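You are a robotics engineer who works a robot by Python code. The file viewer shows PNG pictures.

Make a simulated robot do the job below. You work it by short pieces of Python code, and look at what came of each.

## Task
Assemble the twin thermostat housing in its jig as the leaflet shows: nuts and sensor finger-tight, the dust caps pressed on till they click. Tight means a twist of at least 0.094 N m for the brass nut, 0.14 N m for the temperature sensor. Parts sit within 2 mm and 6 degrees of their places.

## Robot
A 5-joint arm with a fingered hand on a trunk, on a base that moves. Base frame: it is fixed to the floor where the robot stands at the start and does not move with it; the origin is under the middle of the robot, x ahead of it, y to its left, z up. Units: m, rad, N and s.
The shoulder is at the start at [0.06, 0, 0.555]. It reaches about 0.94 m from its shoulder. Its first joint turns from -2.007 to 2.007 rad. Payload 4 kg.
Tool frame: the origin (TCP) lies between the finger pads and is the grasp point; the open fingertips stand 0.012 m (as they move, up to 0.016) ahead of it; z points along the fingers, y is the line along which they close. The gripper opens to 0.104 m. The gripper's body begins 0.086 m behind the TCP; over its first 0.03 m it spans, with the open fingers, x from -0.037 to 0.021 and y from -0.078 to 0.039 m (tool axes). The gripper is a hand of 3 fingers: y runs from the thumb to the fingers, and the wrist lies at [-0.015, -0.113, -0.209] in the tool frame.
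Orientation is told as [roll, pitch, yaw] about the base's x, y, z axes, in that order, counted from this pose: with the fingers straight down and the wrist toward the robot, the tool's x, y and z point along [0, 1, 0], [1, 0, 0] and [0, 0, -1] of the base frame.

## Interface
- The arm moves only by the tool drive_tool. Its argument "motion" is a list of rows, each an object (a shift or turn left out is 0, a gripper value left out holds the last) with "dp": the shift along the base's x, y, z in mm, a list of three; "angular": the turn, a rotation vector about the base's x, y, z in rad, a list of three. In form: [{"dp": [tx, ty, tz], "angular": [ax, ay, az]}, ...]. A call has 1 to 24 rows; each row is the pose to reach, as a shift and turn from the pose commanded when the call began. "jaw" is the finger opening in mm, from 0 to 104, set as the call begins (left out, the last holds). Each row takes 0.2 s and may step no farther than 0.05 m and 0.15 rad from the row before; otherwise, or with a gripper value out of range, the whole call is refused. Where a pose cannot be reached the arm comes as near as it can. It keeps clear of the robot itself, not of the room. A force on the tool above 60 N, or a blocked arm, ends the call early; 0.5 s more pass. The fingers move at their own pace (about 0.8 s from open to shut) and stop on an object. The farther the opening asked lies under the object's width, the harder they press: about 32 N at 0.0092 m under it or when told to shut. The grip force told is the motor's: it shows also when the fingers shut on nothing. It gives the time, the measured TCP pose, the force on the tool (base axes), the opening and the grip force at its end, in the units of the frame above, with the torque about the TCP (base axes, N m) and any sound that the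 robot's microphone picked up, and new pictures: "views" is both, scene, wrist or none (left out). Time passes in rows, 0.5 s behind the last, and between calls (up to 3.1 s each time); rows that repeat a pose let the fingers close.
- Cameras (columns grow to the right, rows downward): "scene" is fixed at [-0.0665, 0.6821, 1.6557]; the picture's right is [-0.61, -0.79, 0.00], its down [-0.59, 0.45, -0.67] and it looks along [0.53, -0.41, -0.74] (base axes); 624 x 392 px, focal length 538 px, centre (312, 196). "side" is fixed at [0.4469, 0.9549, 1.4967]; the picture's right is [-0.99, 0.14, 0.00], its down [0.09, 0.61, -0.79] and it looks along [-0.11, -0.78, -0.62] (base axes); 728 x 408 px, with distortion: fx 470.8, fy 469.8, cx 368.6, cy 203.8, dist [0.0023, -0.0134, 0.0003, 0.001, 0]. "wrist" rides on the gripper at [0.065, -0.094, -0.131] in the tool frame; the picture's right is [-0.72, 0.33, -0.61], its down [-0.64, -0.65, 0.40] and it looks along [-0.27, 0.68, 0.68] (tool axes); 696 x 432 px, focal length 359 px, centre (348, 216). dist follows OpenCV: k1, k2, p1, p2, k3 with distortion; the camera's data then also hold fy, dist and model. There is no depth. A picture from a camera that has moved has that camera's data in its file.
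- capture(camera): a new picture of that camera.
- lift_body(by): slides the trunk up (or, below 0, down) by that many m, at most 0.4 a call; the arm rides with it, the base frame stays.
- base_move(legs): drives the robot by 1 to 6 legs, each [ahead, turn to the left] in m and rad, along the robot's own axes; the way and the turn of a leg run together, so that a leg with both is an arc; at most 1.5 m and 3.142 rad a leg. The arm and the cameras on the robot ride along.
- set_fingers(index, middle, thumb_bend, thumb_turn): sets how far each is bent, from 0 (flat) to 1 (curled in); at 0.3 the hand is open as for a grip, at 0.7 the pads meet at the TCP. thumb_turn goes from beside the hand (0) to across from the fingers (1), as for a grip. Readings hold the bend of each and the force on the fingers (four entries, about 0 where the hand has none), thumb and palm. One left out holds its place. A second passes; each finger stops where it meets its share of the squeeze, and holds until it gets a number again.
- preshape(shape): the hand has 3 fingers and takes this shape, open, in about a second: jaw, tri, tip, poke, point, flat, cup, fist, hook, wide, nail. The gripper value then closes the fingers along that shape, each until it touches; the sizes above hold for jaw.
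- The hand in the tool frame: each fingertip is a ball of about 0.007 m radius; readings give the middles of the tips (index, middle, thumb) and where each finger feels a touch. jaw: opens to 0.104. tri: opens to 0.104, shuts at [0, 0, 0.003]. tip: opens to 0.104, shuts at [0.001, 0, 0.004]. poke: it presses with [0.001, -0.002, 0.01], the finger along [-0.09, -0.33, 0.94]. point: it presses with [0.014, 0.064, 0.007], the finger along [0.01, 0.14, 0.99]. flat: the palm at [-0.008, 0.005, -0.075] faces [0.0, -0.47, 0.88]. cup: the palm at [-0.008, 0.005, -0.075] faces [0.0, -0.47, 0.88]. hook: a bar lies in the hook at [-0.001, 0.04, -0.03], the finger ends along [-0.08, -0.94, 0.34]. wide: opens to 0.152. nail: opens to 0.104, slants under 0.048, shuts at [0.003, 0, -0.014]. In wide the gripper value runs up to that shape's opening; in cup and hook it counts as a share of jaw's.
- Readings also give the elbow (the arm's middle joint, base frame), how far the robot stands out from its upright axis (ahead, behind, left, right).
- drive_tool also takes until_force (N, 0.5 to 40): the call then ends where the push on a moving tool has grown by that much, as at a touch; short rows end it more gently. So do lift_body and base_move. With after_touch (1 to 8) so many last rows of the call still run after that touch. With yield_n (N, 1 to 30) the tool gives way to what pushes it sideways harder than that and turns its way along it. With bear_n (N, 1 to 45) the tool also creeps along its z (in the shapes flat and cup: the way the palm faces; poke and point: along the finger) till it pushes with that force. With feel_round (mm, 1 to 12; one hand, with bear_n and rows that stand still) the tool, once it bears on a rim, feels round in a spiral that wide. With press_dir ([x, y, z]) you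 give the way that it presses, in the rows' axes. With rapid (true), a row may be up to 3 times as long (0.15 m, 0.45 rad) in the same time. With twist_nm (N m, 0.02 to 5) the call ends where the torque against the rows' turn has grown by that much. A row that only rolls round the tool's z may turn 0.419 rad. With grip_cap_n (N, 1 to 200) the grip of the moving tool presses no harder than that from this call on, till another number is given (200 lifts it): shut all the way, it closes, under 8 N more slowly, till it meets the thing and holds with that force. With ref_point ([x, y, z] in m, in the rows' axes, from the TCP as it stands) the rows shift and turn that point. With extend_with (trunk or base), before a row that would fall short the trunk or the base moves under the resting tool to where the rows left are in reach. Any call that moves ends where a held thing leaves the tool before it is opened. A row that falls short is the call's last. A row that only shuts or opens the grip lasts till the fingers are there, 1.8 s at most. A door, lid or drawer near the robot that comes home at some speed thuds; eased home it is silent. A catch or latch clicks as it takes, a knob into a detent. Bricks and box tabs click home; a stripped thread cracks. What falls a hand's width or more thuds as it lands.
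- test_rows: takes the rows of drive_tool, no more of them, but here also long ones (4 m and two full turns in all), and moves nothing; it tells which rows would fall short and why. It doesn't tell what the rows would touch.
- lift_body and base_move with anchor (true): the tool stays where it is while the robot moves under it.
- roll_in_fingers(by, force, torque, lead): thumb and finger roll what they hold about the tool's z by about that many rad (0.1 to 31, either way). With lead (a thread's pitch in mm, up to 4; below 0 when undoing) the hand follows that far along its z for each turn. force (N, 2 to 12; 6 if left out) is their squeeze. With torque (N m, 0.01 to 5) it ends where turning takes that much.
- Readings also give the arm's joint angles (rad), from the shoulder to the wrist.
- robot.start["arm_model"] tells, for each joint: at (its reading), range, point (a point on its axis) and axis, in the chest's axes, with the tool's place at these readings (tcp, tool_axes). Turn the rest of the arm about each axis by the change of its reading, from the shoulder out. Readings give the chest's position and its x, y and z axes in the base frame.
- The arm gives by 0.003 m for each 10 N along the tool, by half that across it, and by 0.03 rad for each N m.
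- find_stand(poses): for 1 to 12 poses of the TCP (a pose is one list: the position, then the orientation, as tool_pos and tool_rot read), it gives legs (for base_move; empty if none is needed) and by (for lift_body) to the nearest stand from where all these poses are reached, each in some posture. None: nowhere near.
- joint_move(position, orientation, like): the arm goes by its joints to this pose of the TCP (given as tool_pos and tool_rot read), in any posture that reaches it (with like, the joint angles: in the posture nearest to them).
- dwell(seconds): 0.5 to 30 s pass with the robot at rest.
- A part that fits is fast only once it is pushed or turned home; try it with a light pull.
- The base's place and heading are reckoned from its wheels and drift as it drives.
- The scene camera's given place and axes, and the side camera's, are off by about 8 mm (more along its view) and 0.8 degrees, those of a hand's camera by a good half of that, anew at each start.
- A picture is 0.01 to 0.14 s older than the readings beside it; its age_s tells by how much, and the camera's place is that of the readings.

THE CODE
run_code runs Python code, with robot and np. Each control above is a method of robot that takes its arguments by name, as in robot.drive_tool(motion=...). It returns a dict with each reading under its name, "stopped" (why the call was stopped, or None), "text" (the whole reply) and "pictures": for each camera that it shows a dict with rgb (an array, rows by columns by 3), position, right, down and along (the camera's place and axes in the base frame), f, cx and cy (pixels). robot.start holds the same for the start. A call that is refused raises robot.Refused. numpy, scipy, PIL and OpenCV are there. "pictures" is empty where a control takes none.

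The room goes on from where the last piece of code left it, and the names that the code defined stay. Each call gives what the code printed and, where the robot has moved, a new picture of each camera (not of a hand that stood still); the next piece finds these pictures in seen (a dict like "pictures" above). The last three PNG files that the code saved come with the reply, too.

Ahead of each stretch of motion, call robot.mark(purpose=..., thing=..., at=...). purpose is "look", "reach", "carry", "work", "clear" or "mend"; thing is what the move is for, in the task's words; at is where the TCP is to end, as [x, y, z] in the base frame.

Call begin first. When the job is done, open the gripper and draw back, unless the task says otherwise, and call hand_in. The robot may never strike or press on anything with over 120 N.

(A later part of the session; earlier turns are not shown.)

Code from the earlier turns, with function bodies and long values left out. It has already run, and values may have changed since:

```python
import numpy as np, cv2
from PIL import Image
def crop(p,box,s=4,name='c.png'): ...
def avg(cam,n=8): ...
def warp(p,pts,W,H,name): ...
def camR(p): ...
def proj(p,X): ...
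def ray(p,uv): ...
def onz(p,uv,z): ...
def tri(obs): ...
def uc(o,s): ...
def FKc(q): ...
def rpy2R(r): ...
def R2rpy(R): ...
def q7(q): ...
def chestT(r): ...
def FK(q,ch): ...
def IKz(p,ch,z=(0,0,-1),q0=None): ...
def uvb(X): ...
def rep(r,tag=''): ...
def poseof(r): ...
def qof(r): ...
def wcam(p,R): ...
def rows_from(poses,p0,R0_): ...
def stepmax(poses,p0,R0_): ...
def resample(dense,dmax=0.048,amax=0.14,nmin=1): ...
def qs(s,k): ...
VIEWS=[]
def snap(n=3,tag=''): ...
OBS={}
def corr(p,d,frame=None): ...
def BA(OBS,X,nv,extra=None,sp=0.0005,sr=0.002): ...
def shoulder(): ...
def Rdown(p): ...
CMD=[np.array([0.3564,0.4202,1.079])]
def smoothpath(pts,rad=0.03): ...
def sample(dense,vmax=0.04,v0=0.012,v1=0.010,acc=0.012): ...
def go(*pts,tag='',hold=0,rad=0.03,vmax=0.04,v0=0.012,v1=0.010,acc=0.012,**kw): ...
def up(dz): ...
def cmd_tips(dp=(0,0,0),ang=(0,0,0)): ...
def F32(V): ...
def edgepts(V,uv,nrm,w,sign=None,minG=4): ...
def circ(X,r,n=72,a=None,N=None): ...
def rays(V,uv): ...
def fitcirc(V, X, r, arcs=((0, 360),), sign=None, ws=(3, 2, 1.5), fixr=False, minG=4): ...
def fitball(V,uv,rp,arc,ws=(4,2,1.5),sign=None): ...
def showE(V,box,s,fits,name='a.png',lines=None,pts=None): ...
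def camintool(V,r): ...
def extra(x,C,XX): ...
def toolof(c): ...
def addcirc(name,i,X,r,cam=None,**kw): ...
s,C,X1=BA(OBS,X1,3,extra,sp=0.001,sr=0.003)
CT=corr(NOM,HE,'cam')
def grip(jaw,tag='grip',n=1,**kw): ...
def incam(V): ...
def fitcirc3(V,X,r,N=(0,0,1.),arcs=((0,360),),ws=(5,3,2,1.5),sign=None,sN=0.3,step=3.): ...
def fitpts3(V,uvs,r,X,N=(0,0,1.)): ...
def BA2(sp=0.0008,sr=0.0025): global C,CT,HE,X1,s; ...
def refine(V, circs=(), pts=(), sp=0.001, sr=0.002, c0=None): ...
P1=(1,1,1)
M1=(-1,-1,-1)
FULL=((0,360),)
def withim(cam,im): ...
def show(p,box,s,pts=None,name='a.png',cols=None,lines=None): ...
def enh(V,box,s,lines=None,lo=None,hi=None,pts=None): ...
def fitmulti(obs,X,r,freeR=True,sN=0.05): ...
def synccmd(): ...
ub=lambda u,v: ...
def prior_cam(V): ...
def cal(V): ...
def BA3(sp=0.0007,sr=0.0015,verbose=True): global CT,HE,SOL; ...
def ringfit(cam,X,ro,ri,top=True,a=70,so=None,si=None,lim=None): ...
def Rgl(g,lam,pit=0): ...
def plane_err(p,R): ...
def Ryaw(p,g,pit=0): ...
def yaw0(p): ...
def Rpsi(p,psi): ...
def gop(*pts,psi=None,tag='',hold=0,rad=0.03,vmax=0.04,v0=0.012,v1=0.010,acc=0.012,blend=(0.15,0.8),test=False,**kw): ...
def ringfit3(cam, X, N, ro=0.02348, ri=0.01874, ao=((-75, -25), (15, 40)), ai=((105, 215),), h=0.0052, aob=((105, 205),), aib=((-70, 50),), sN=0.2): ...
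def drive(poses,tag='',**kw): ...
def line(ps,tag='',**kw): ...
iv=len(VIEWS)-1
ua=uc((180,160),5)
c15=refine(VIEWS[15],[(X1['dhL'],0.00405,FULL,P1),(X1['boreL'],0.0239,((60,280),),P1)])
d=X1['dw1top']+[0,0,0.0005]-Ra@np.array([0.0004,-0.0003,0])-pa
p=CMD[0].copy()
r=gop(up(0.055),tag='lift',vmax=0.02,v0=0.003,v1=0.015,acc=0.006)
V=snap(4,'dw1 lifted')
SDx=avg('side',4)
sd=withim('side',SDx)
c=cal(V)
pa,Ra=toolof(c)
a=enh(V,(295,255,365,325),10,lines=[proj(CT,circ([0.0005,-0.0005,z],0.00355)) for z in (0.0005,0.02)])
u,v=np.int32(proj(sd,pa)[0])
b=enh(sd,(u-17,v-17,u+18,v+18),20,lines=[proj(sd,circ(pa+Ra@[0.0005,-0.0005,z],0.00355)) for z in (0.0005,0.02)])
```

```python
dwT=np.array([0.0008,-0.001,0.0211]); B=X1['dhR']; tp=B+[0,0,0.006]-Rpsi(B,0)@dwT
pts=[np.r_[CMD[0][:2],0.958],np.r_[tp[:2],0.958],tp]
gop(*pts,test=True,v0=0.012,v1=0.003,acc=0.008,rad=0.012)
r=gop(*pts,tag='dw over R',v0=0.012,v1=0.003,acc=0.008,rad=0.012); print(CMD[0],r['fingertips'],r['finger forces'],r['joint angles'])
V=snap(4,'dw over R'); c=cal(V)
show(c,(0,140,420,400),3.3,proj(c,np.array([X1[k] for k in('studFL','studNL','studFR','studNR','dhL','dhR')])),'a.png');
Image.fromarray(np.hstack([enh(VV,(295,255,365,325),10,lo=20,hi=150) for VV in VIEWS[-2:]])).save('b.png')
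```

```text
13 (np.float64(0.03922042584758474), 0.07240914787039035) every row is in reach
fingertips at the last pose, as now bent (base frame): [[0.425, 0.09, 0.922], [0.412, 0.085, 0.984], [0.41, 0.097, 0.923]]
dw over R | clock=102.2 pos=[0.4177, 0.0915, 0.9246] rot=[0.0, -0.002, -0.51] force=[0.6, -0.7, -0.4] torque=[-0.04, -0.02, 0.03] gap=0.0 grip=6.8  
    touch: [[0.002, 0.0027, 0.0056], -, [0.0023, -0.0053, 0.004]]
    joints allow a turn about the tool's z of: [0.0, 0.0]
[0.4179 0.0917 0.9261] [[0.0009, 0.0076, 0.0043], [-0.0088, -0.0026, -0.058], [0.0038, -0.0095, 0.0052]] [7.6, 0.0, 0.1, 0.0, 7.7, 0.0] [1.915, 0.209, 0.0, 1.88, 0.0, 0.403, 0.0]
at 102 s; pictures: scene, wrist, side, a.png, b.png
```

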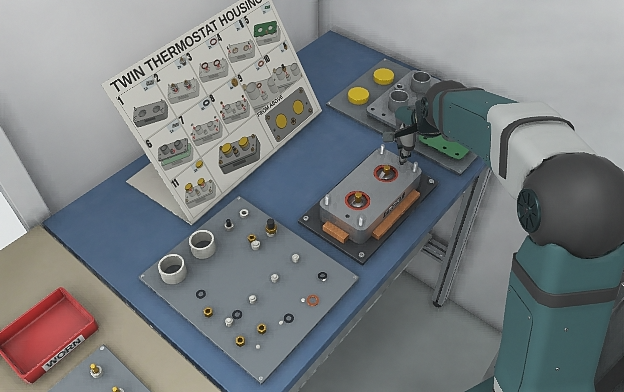

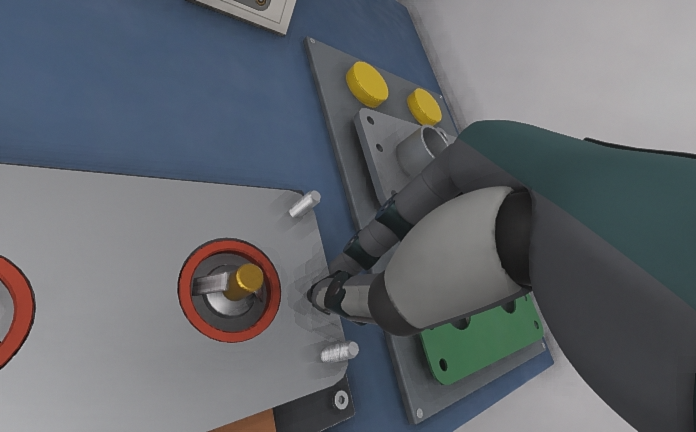

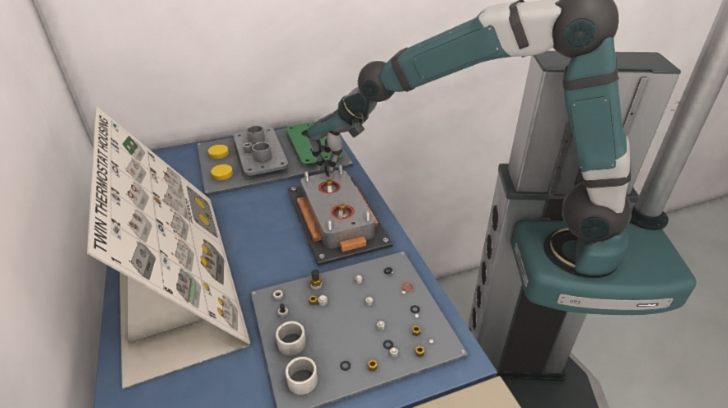

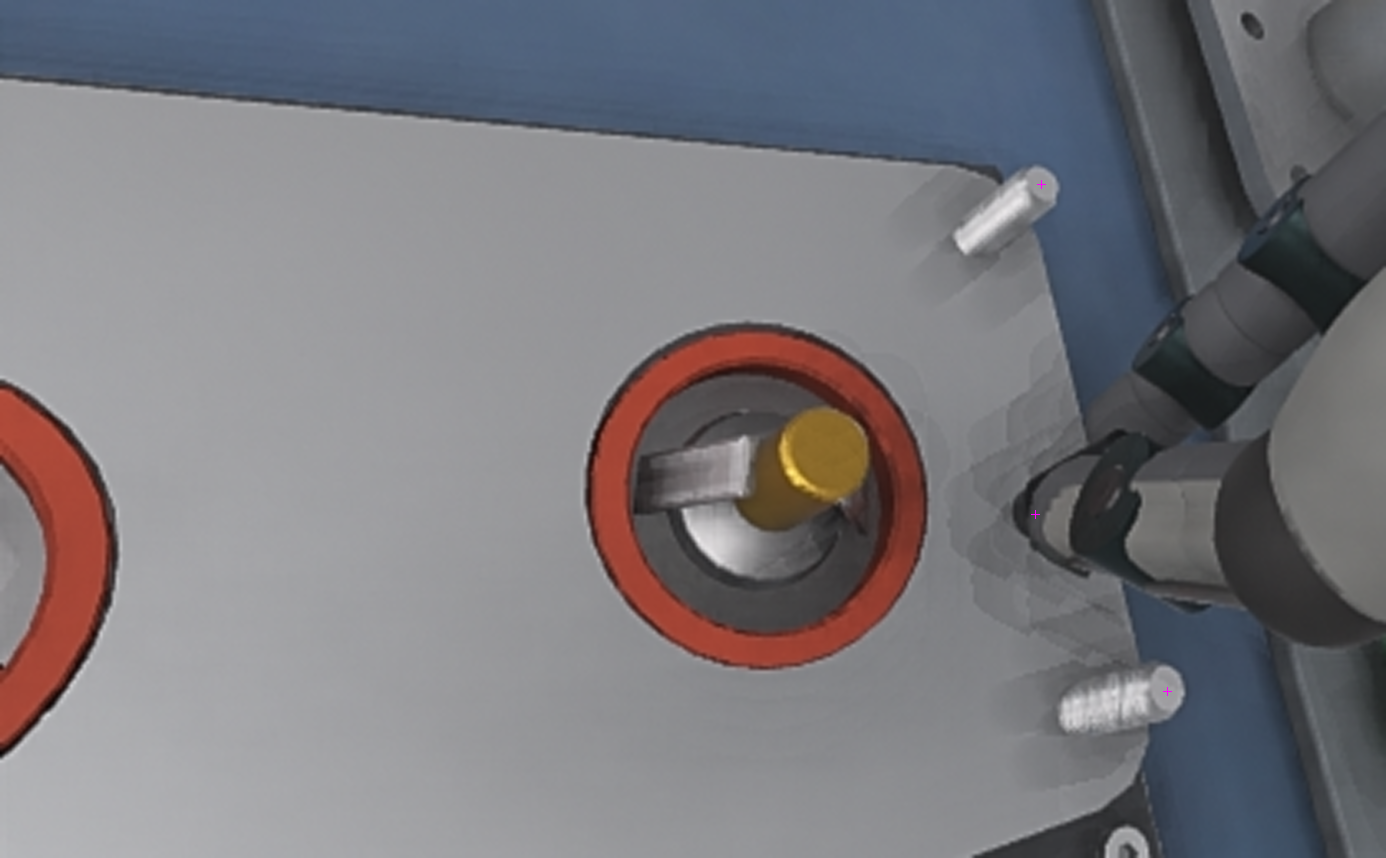

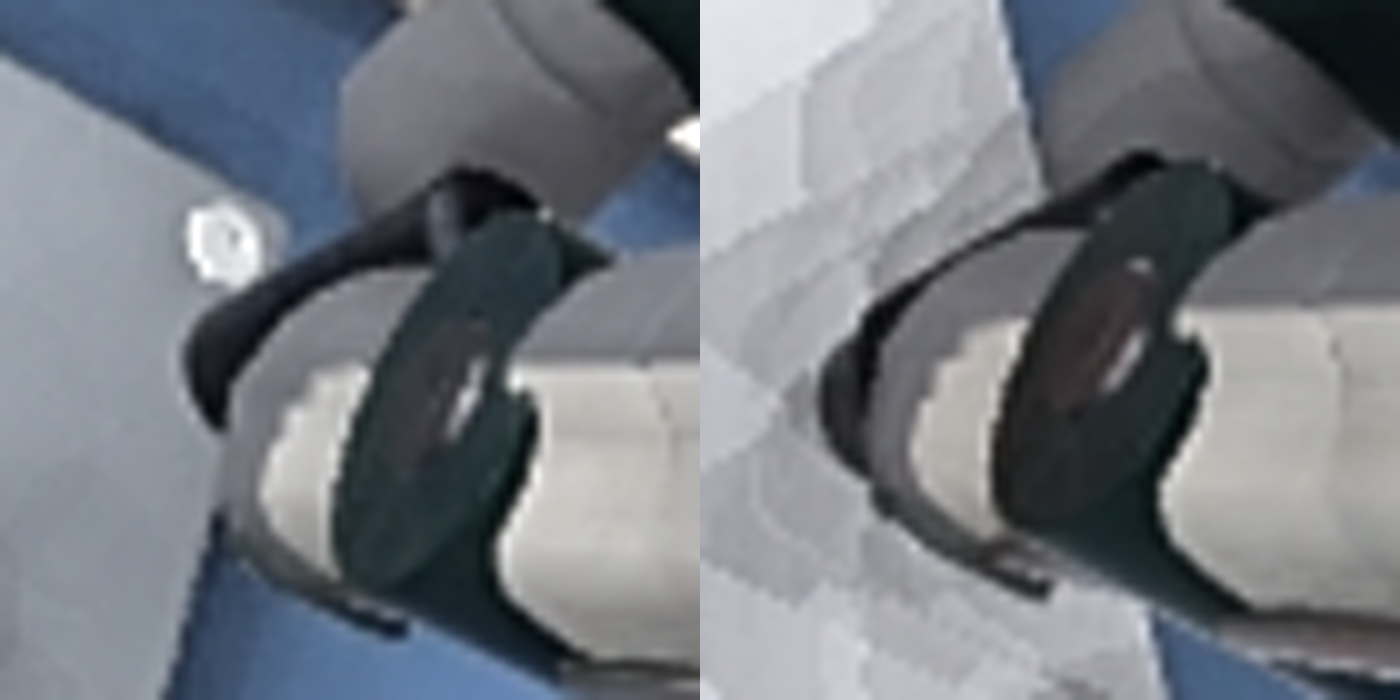

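```python
ua=uc((0,140),3.3)
c=refine(V,[(X1['boreR'],0.0239,FULL,P1),(X1['boreL'],0.0239,((-60,60),),P1)][:1],[(X1['studFR'],ua(1043,185)),(X1['studNR'],ua(1168,690))],sp=0.001,sr=0.001); pa,Ra=toolof(c); print(c['dx'],c['res'],pa,CMD[0],Ra.T@(B-pa))
SDx=avg('side',8); SCx=avg('scene',8); sd=withim('side',SDx); sc=withim('scene',SCx)
def dwlines(cam,top,bot,tool=False):
    P_=lambda x: x if tool else pa+Ra@x
    return [proj(cam,circ(P_(np.array(x)),0.00355)) for x in (top,bot)]
def dwshow(top,bot):
    out=[enh(V,(295,255,365,325),9,lo=20,hi=150,lines=dwlines(c,top,bot)+[proj(c,circ(B,0.00405))])]
    for cam in (sd,sc):
        u,v=np.int32(proj(cam,pa+Ra@np.array(bot))[0]); out.append(enh(cam,(u-8,v-13,u+8,v+8),30,lines=dwlines(cam,top,bot)+[proj(cam,circ(B,0.00405))]))
    Image.fromarray(np.hstack(out)).save('a.png')
dwshow([0.0028,-0.0002,0.002],[0.0026,-0.001,0.0226])
```

```text
[ 0.0003 -0.0002 -0.0006  0.      0.0001  0.0001] 0.15813805736927927 [0.4183 0.0914 0.9249] [0.4179 0.0917 0.9261] [ 0.0008 -0.0016  0.0259]
at 102 s; pictures: a.png
```

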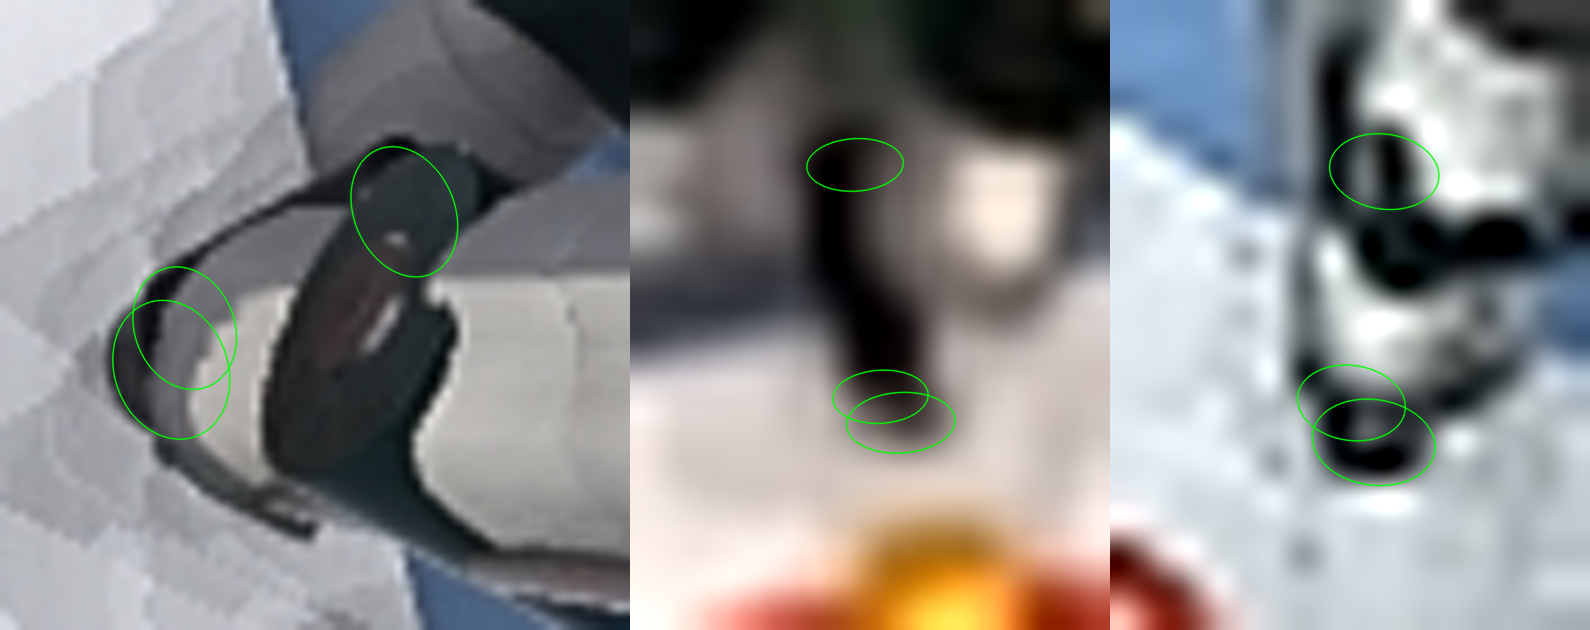

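```python
d=Ra@np.array([-0.0017,-0.0001,0]); p=CMD[0].copy()
r=line([p+d+[0,0,-z] for z in (0.0008,0.0022,0.0037,0.0052,0.007,0.009,0.0105,0.012)],'insert',until_force=2); print(r['fingertips'],r['finger forces'],CMD[0]-p)
V=snap(3,'dw in R'); c=cal(V); Image.fromarray(enh(V,(285,245,375,335),9,lo=20,hi=160,lines=[proj(c,circ(B,0.00405))])).save('a.png')
```

```text
insert | clock=104.1 pos=[0.4192, 0.0907, 0.9138] rot=[0.0, -0.004, -0.51] force=[0.1, 0.8, 1.2] torque=[0.04, 0.0, 0.0] gap=0.0 grip=6.9  
    touch: [[0.0007, 0.003, 0.005], -, [0.0004, -0.0049, 0.0036]]
    joints allow a turn about the tool's z of: [0.0, 0.0]
[[0.0004, 0.0071, 0.0049], [-0.0088, -0.0026, -0.058], [0.0002, -0.0096, 0.0034]] [7.6, 0.0, 0.0, 0.0, 8.5, 0.0] [-0.0009 -0.0014 -0.012 ]
at 104 s; pictures: scene, wrist, side, a.png
```

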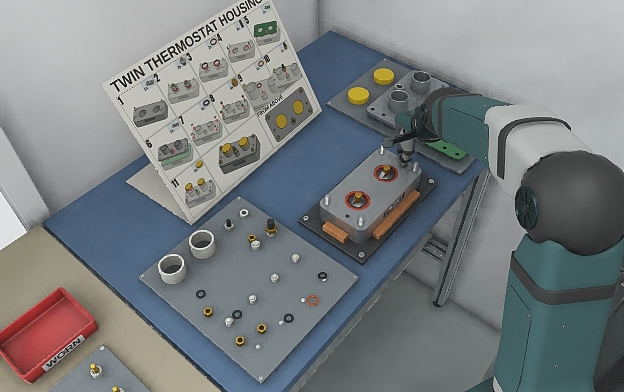

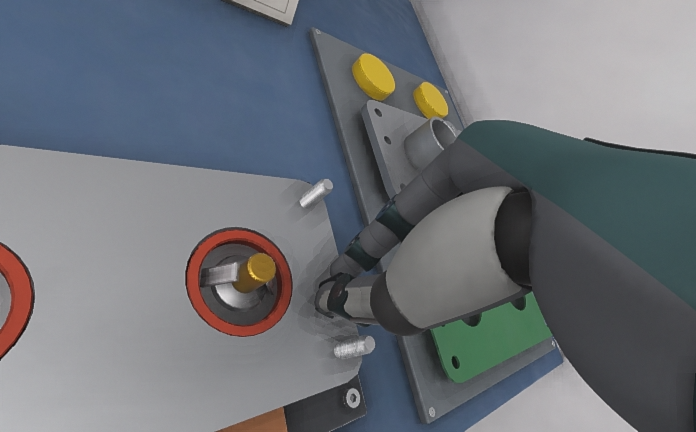

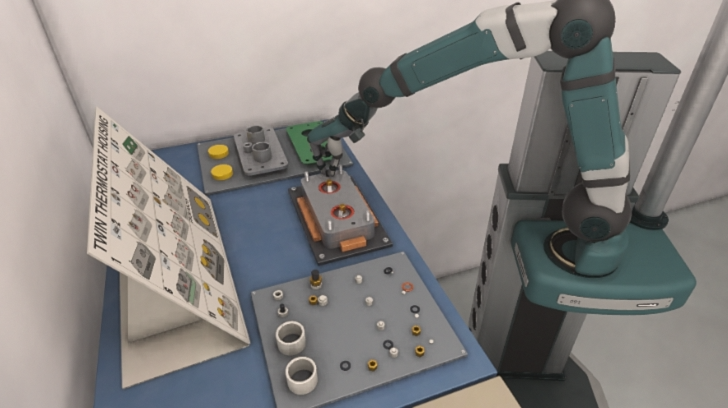

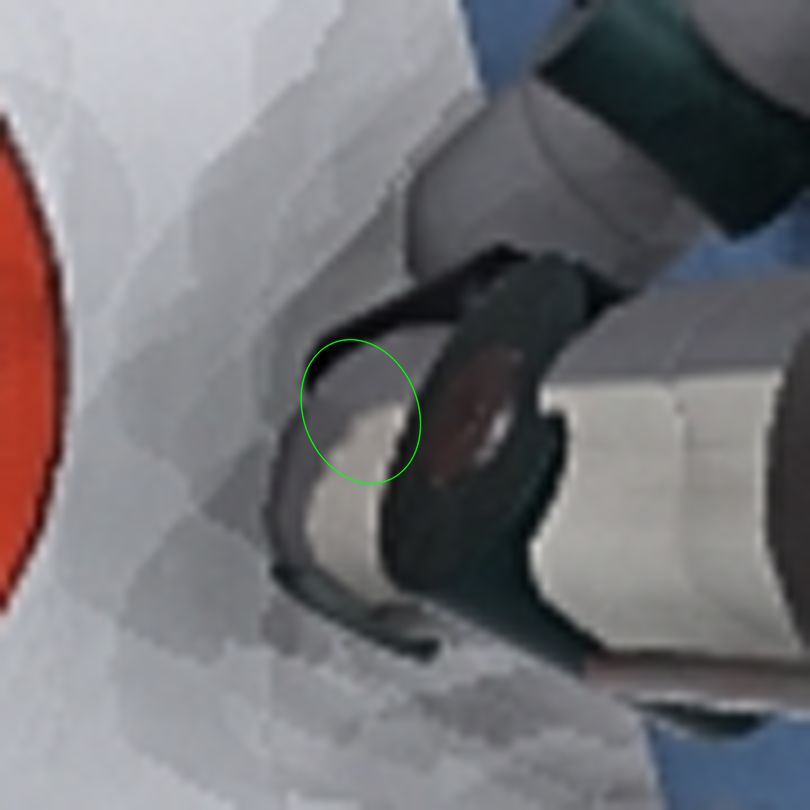

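```python
p=CMD[0].copy(); r=line([p-[0,0,0.0008],p-[0,0,0.0016],p-[0,0,0.0016]],'home'); print(r['finger forces'])
robot.mark(purpose='clear',thing='dowel pin',at=list(map(float,up(0.04))))
r=grip(17,'release')
V=snap(3,'dwR released'); c=refine(V,[(X1['boreR'],0.0239,FULL,P1)],[],sp=0.001,sr=0.001)
Image.fromarray(enh(V,(285,245,375,335),9,lo=20,hi=160,lines=[proj(c,circ(B,0.00405)),proj(c,circ(B+[0,0,0.013],0.00355))])).save('a.png')
```

```text
home | clock=104.8 pos=[0.4193, 0.0908, 0.9135] rot=[0.0, -0.004, -0.51] force=[-0.6, 0.8, 2.2] torque=[0.01, -0.03, 0.01] gap=0.0 grip=6.8  
    touch: [[0.001, 0.0025, 0.0047], -, [0.0009, -0.0055, 0.0036]]
    joints allow a turn about the tool's z of: [0.0, 0.0]
[7.9, 0.1, 0.0, 0.0, 8.8, 0.0]
release | clock=106.7 pos=[0.4171, 0.0907, 0.9122] rot=[0.0, -0.004, -0.51] force=[-0.5, 0.3, 0.6] torque=[-0.06, -0.02, 0.02] gap=0.0161 grip=0.0  
    mean force: [0.04, 0.15, 1.49]
    touch: [[0.0032, 0.016, 0.0113], -, -]
    joints allow a turn about the tool's z of: [0.0, 0.0]
   tips [[0.0001, 0.0139, 0.0038], [-0.0096, -0.0032, -0.0483], [-0.0008, -0.0151, 0.0026]] ff [1.3, 0.0, 0.1, 0.0, 0.0, 0.1]
at 107 s; pictures: scene, wrist, side, a.png
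```

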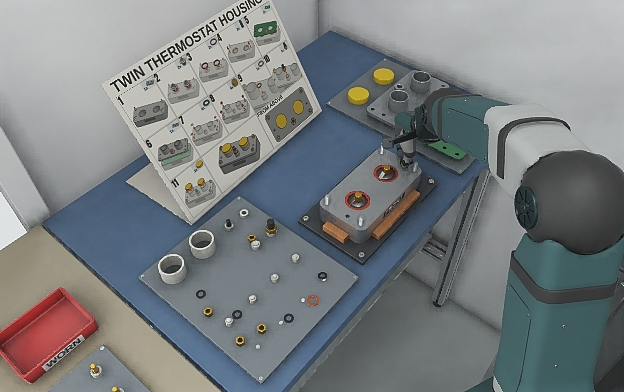

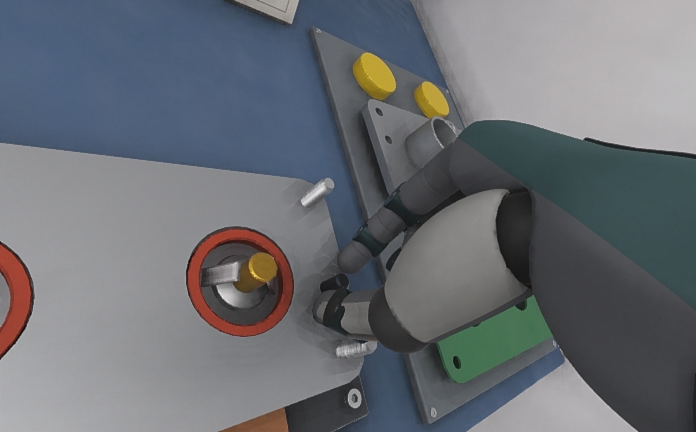

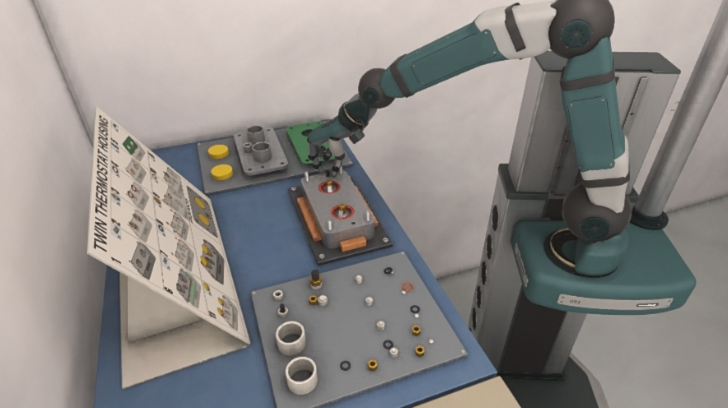

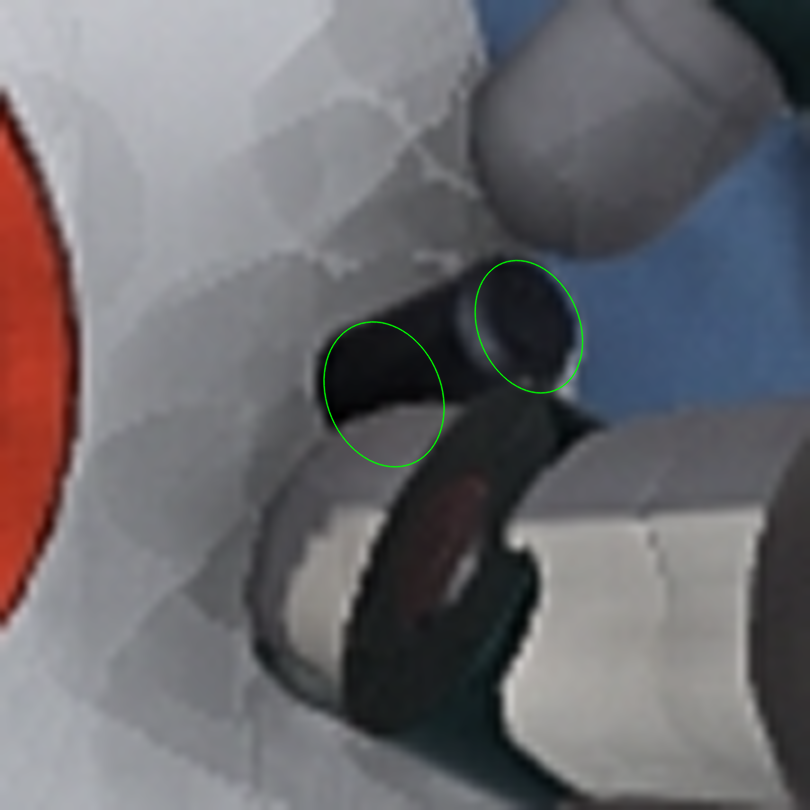

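```python
robot.mark(purpose='reach',thing='dowel pin',at=list(map(float,X1['dw2top'])))
tp=X1['dw2top']+[0,0,0.016]
r=gop(np.r_[CMD[0][:2],0.955],np.r_[tp[:2],0.95],tp,psi=-0.15,tag='hover dw2',jaw=20,v0=0.006,v1=0.004,acc=0.01,rad=0.015); print(CMD[0],r['fingertips'])
V=snap(3,'dw2'); c=cal(V); iv=len(VIEWS)-1
show(c,(130,160,420,432),4,proj(c,np.array(list(X1.values()))),'a.png');
p=X1['dhL'].copy(); R=Rpsi(p,-0.15); print(R2rpy(R),[np.round(R.T@(X1[k]-p-[0,0,0.0125])*1e3,1) for k in('studFL','studNL')])
```

```text
hover dw2 | clock=110.2 pos=[0.5116, 0.4393, 0.8923] rot=[0.107, -0.003, -0.016] force=[-0.6, -0.7, -0.2] torque=[0.01, 0.0, 0.01] gap=0.0204 grip=0.1  
    joints allow a turn about the tool's z of: [0.0, 0.0]
[0.5119 0.4386 0.8933] [[0.0005, 0.0168, 0.0041], [-0.0093, -0.0039, -0.0468], [0.0006, -0.0174, 0.0032]]
[ 0.1042  0.     -0.3658] [array([28.2, 38.8, -6.8]), array([-16. , -25.1, -11.4])]
at 110 s; pictures: scene, wrist, side, a.png
```

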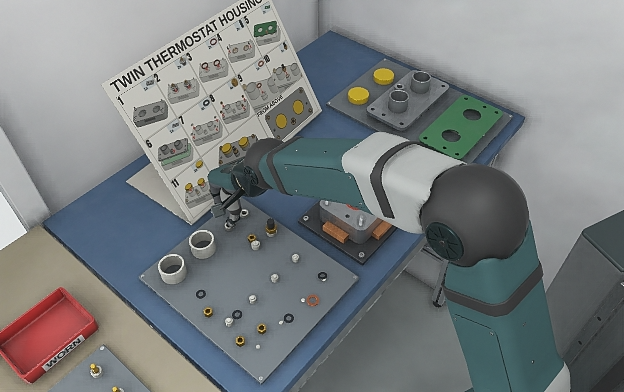

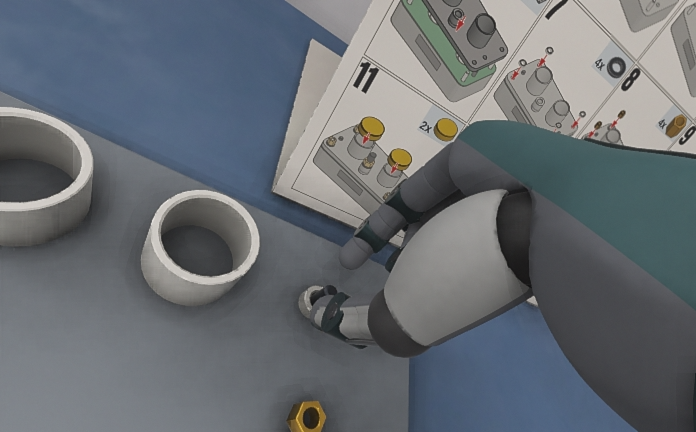

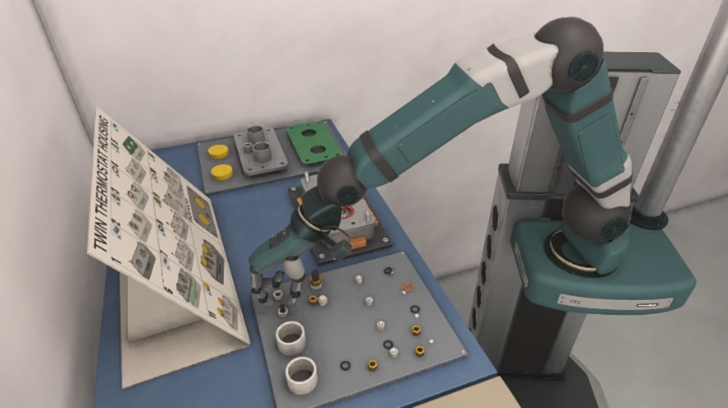

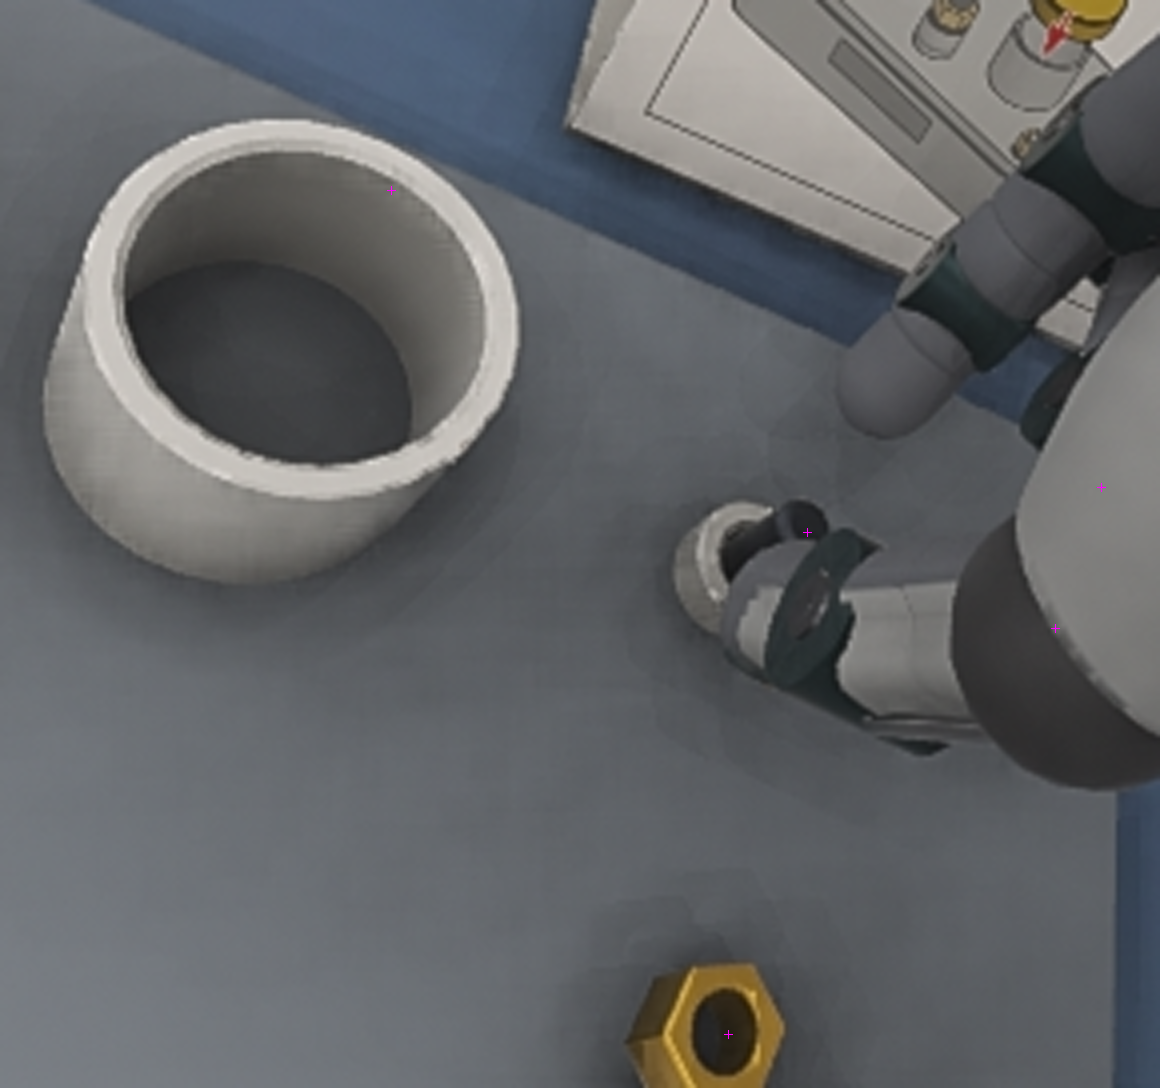

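```python
C[iv]=c; ua=uc((130,160),4)
X1['cup1']=np.array([0.4962,0.5018,0.8855]); X1['cup2']=np.array([0.480,0.5697,0.8855])
for i in (38,iv): f=addcirc('cup1',i,X1['cup1'],0.0216,arcs=((-100,100),),sign=M1,ws=(4,3,2))
for i in (16,): addcirc('cup2',i,X1['cup2'],0.0216,arcs=((-100,100),),sign=M1,ws=(4,3,2))
addcirc('cup1',22,X1['cup1'],0.0216,arcs=((30,100),(-100,-60)),sign=M1,ws=(3,2)); OBS['cup1']=[o for o in OBS['cup1'] if o[0]!=22]
def rimfit(cam,X):
    return ringfit(cam,X,0.0216,0.0184,True,100,M1,P1)
for i in (38,iv):
    ff=rimfit(C[i],X1['cup1']); print(ff['X'],ff['ro'],ff['ri'],ff['mad']); OBS['cup1']=[o for o in OBS['cup1'] if o[0]!=i]+[(i,ff['uv'])]
OBS['dw2top'].append((iv,ua(806,523))); addcirc('n4',iv,X1['n4'],0.0042,sign=P1,ws=(2,1.5))
c=refine(V,[(rimfit(C[38],X1['cup1'])['X'],rimfit(C[38],X1['cup1'])['ri']*1e-3,((80,280),),P1),(rimfit(C[38],X1['cup1'])['X'],rimfit(C[38],X1['cup1'])['ro']*1e-3,((-100,100),),M1),(X1['n4'],0.0042,FULL,P1)],[(X1['dw2top'],ua(806,523))],sp=0.001,sr=0.001); pa,Ra=toolof(c); print(c['dx'],c['res'],pa,CMD[0],proj(c,X1['dw2top']),ua(806,523))
d=X1['dw2top']-[0,0,0.0032]-Ra@np.array([0.0006,-0.0003,0.0036])-pa; p=CMD[0].copy(); print(d)
r=gop(p+[d[0],d[1],-0.005],p+d,tag='down',vmax=0.008,v0=0.005,v1=0.003,acc=0.003,jaw=15)
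V=snap(2,'dw2 open'); a=crop(V,(290,240,390,340),6,'a.png')
r=grip(0,n=3,grip_cap_n=4.5)
V=snap(3,'dw2 held'); Vd0=V; b=crop(V,(290,240,390,340),6,'a.png'); Image.fromarray(np.hstack([a,b])).save('a.png')
```

```text
cup1 38 [0.496  0.5017 0.8855] 21.98 0.06 50
cup1 45 [0.4962 0.5025 0.8855] 22.03 0.04 50
cup2 16 [0.4799 0.5698 0.8855] 22.06 0.08 50
cup1 22 [0.4967 0.502  0.8855] 22.1 0.12 28
[0.4958 0.5016 0.8855] 22.085237620018795 18.40671472365843 0.0678499734642557
[0.496  0.5025 0.8855] 22.14632834914519 18.451139599950412 0.0754179284037626
n4 45 [0.46   0.4209 0.8669] 4.14 0.06 90
[ 0.0002 -0.0008 -0.0005  0.0002  0.0002 -0.0006] 0.257552667321676 [0.5124 0.4389 0.8923] [0.5119 0.4386 0.8933] [[331.1382 291.9492]] (331.625, 290.875)
[-0.0003 -0.0013 -0.0147]
down | clock=111.2 pos=[0.5135, 0.4374, 0.8794] rot=[0.106, -0.004, -0.017] force=[0.0, 0.4, -0.6] torque=[-0.01, -0.02, 0.02] gap=0.0116 grip=0.0  
    joints allow a turn about the tool's z of: [0.0, 0.0]
grip | clock=112.5 pos=[0.5133, 0.4373, 0.8798] rot=[0.106, -0.004, -0.017] force=[-1.0, 0.4, 0.5] torque=[-0.01, 0.01, -0.03] gap=0.0002 grip=4.4  
    mean force: [0.0, 0.01, 0.37]
    touch: [[0.0016, 0.0045, 0.0045], -, [-0.0002, -0.003, 0.0037]]
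    joints allow a turn about the tool's z of: [0.0, 0.0]
   tips [[0.001, 0.0089, 0.0044], [-0.0085, -0.0034, -0.0523], [0.0002, -0.0092, 0.0042]] ff [5.8, 0.0, 0.0, 0.0, 6.2, 0.0]
at 113 s; pictures: scene, wrist, side, a.png
```

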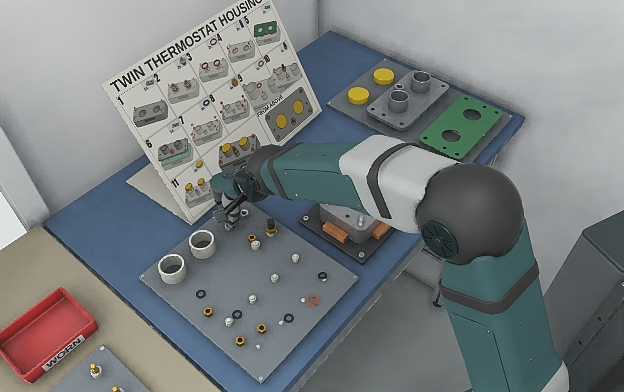

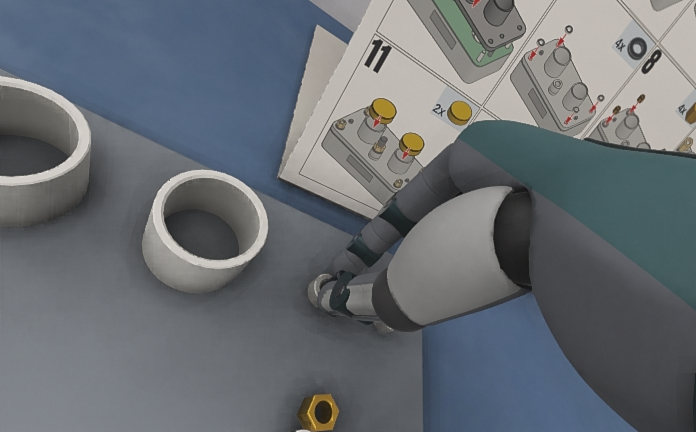

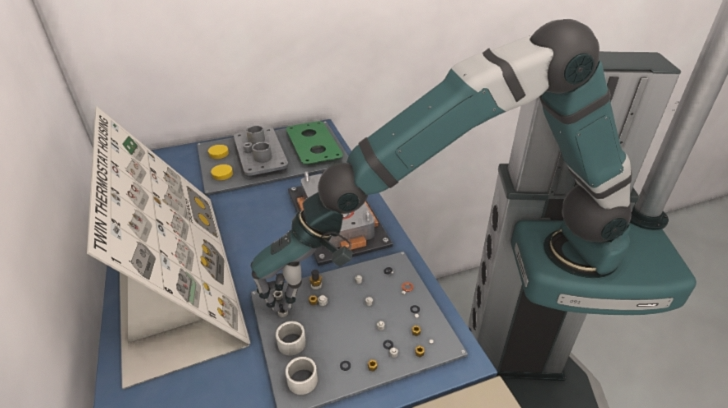

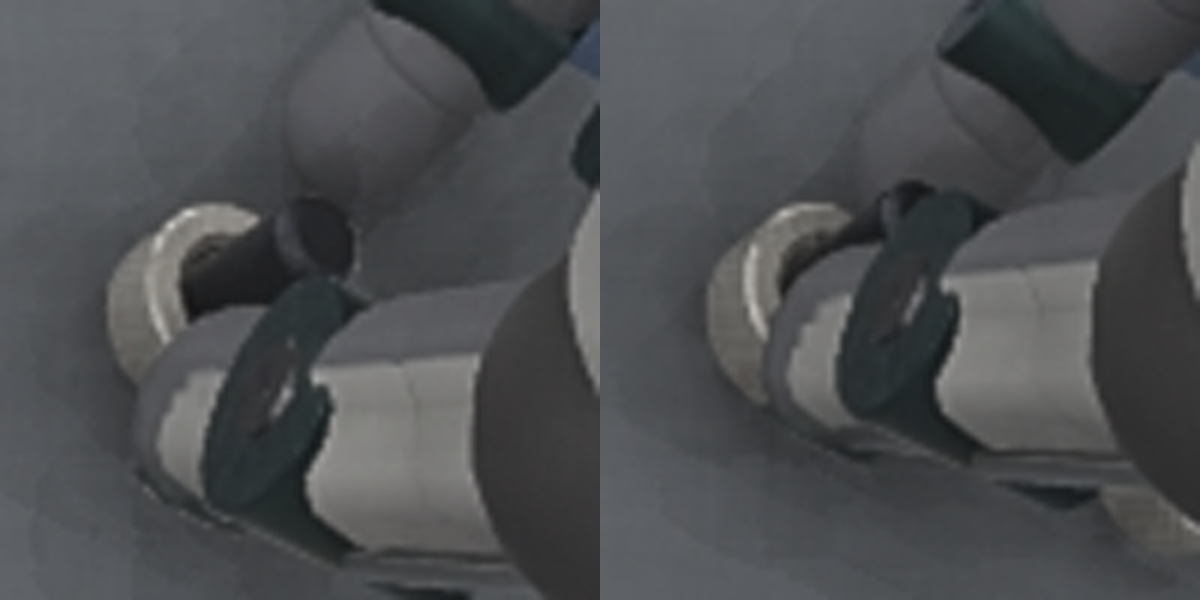

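```python
ff=rimfit(C[38],X1['cup1']); CUP=[(ff['X'],ff['ri']*1e-3,((80,280),),P1),(ff['X'],ff['ro']*1e-3,((-100,100),),M1)]
c=refine(V,CUP+[(X1['n4'],0.0042,FULL,P1)],[],sp=0.001,sr=0.001); pa,Ra=toolof(c)
dwT=Ra.T@(X1['dw2top']-[0,0,0.0206]-pa); print(dwT,Ra.T@(X1['dw2top']-pa))
robot.mark(purpose='carry',thing='dowel pin',at=[0.3755,0.264,0.912])
B=X1['dhL']; tp=B+[0,0,0.007]-Rpsi(B,-0.15)@(dwT+[0.0005,0.0003,0])
r=gop(np.r_[CMD[0][:2],0.957],np.r_[tp[:2],0.957],tp,tag='dw over L',v0=0.003,v1=0.003,acc=0.008,rad=0.012); print(CMD[0],r['fingertips'],r['finger forces'])
V=snap(4,'dw over L'); c=cal(V)
show(c,(130,100,480,400),3.3,proj(c,np.array([X1[k] for k in('studFL','studNL','studFR','studNR','dhL','dhR','jigFL')])),'b.png');
```

```text
[-0.0008 -0.0002  0.0221] [ 0.0014 -0.0001  0.0016]
dw over L | clock=115.5 pos=[0.376, 0.2618, 0.9265] rot=[0.103, -0.004, -0.368] force=[-0.5, -0.3, 0.9] torque=[-0.02, -0.03, -0.02] gap=0.0002 grip=4.3  
    touch: [[0.0012, 0.0032, 0.0042], -, [0.0008, -0.0033, 0.0042]]
    joints allow a turn about the tool's z of: [0.0, 0.0]
[0.3747 0.2623 0.928 ] [[0.0022, 0.0082, 0.0052], [-0.009, -0.0014, -0.0569], [0.0002, -0.0092, 0.0042]] [6.5, 0.0, 0.0, 0.0, 6.5, 0.0]
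at 116 s; pictures: scene, wrist, side, b.png
```

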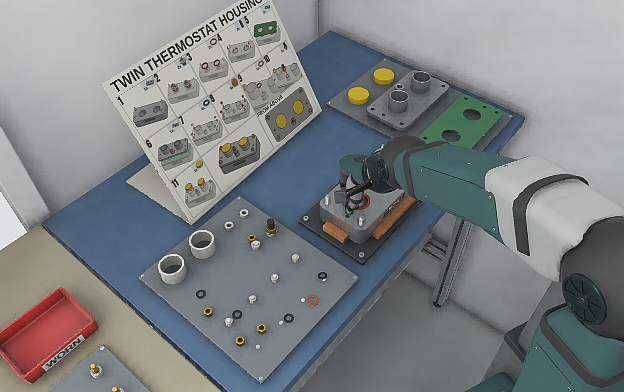

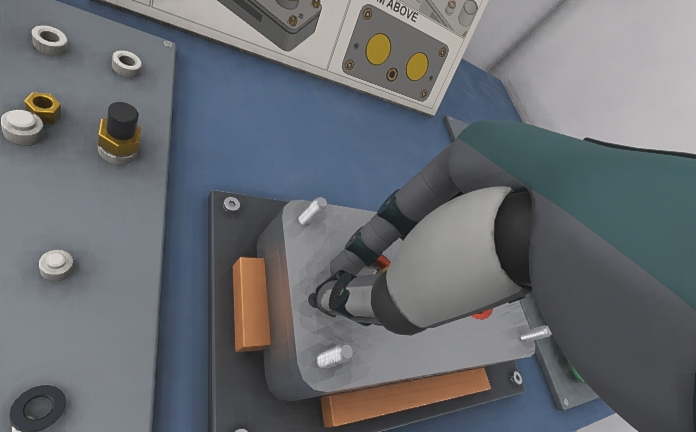

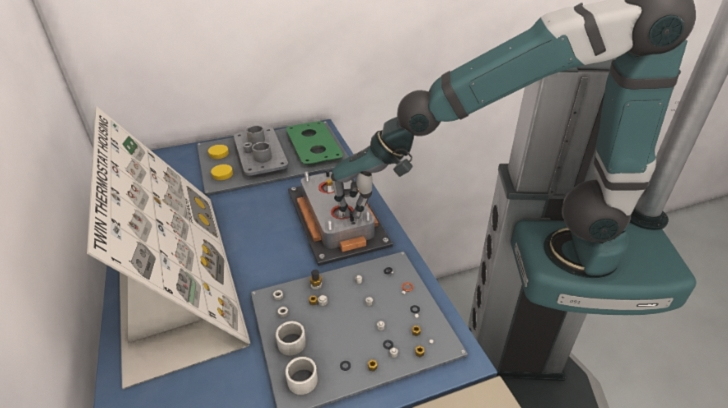

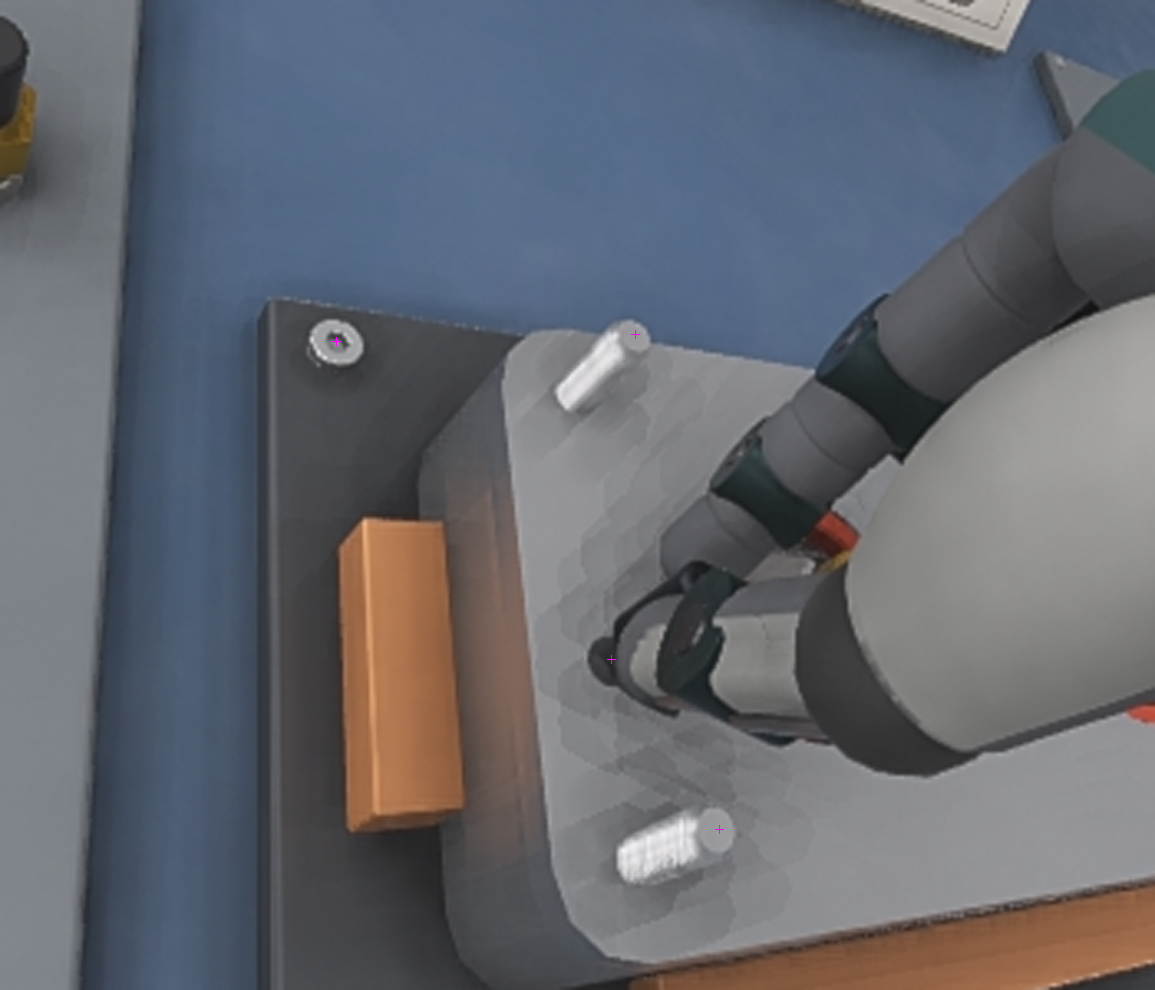

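```python
ua=uc((130,100),3.3)
c=refine(V,[(X1['dhL'],0.00405,((110,260),),P1)],[(X1['studFL'],ua(633,337)),(X1['studNL'],ua(716,830)),(X1['jigFL'],ua(336,342))],sp=0.001,sr=0.001); pa,Ra=toolof(c); print(c['dx'],c['res'],pa,CMD[0],Ra.T@(B-pa))
SDx=avg('side',8); SCx=avg('scene',8); sd=withim('side',SDx); sc=withim('scene',SCx)
dwshow([0.0028,0.0003,0.002],[0.0002,0.0,0.0222])
```

```text
[0.0001 0.0001 0.0006 0.     0.0001 0.0001] 0.2134059117624928 [0.3767 0.2624 0.9274] [0.3747 0.2623 0.928 ] [-0.0018 -0.0018  0.0284]
at 116 s; pictures: a.png
```

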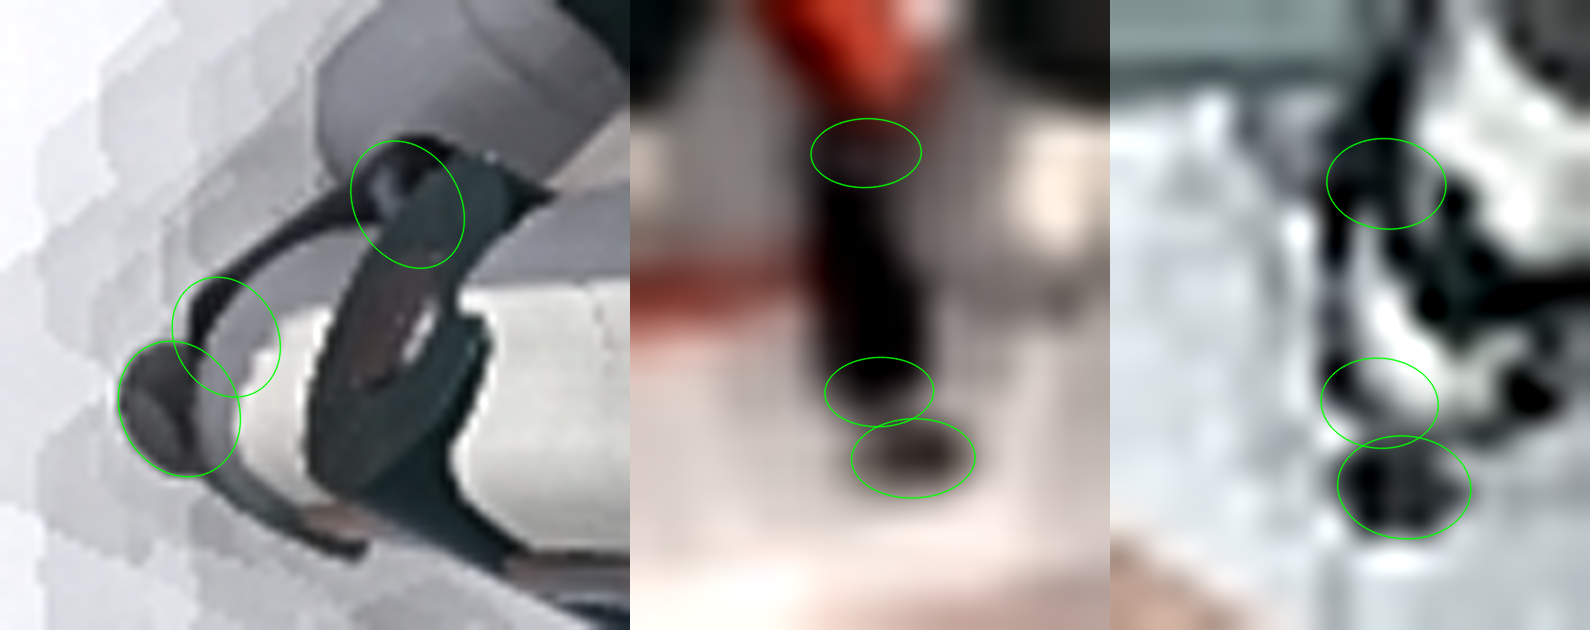

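```python
e=pa+Ra@np.array([-0.0001,0.0003,0.0214])-B; print(e); d=np.r_[-e[:2],0]; p=CMD[0].copy()
r=line([p+d+[0,0,-z] for z in (0.001,0.003,0.005,0.0065,0.008,0.010,0.012,0.0138,0.0152)],'insert',until_force=2); print(r['fingertips'],r['finger forces'],CMD[0]-p)
V=snap(3,'dw in L'); c=cal(V); Image.fromarray(enh(V,(285,245,375,375),7,lo=20,hi=160,lines=[proj(c,circ(B,0.00405))])).save('a.png')
```

```text
[0.0023 0.0001 0.0071]
insert | clock=117.6 pos=[0.3732, 0.261, 0.913] rot=[0.103, -0.004, -0.368] force=[-0.1, -0.2, 0.4] torque=[-0.01, -0.02, 0.01] gap=0.0002 grip=5.4  
    touch: [[0.0021, 0.0044, 0.0047], -, [0.0014, -0.0024, 0.0043]]
    joints allow a turn about the tool's z of: [0.0, 0.0]
[[0.0022, 0.0082, 0.0052], [-0.009, -0.0014, -0.0569], [0.0009, -0.009, 0.0043]] [6.8, 0.1, 0.1, 0.0, 6.0, 0.0] [-0.0023 -0.0001 -0.0152]
at 118 s; pictures: scene, wrist, side, a.png
```

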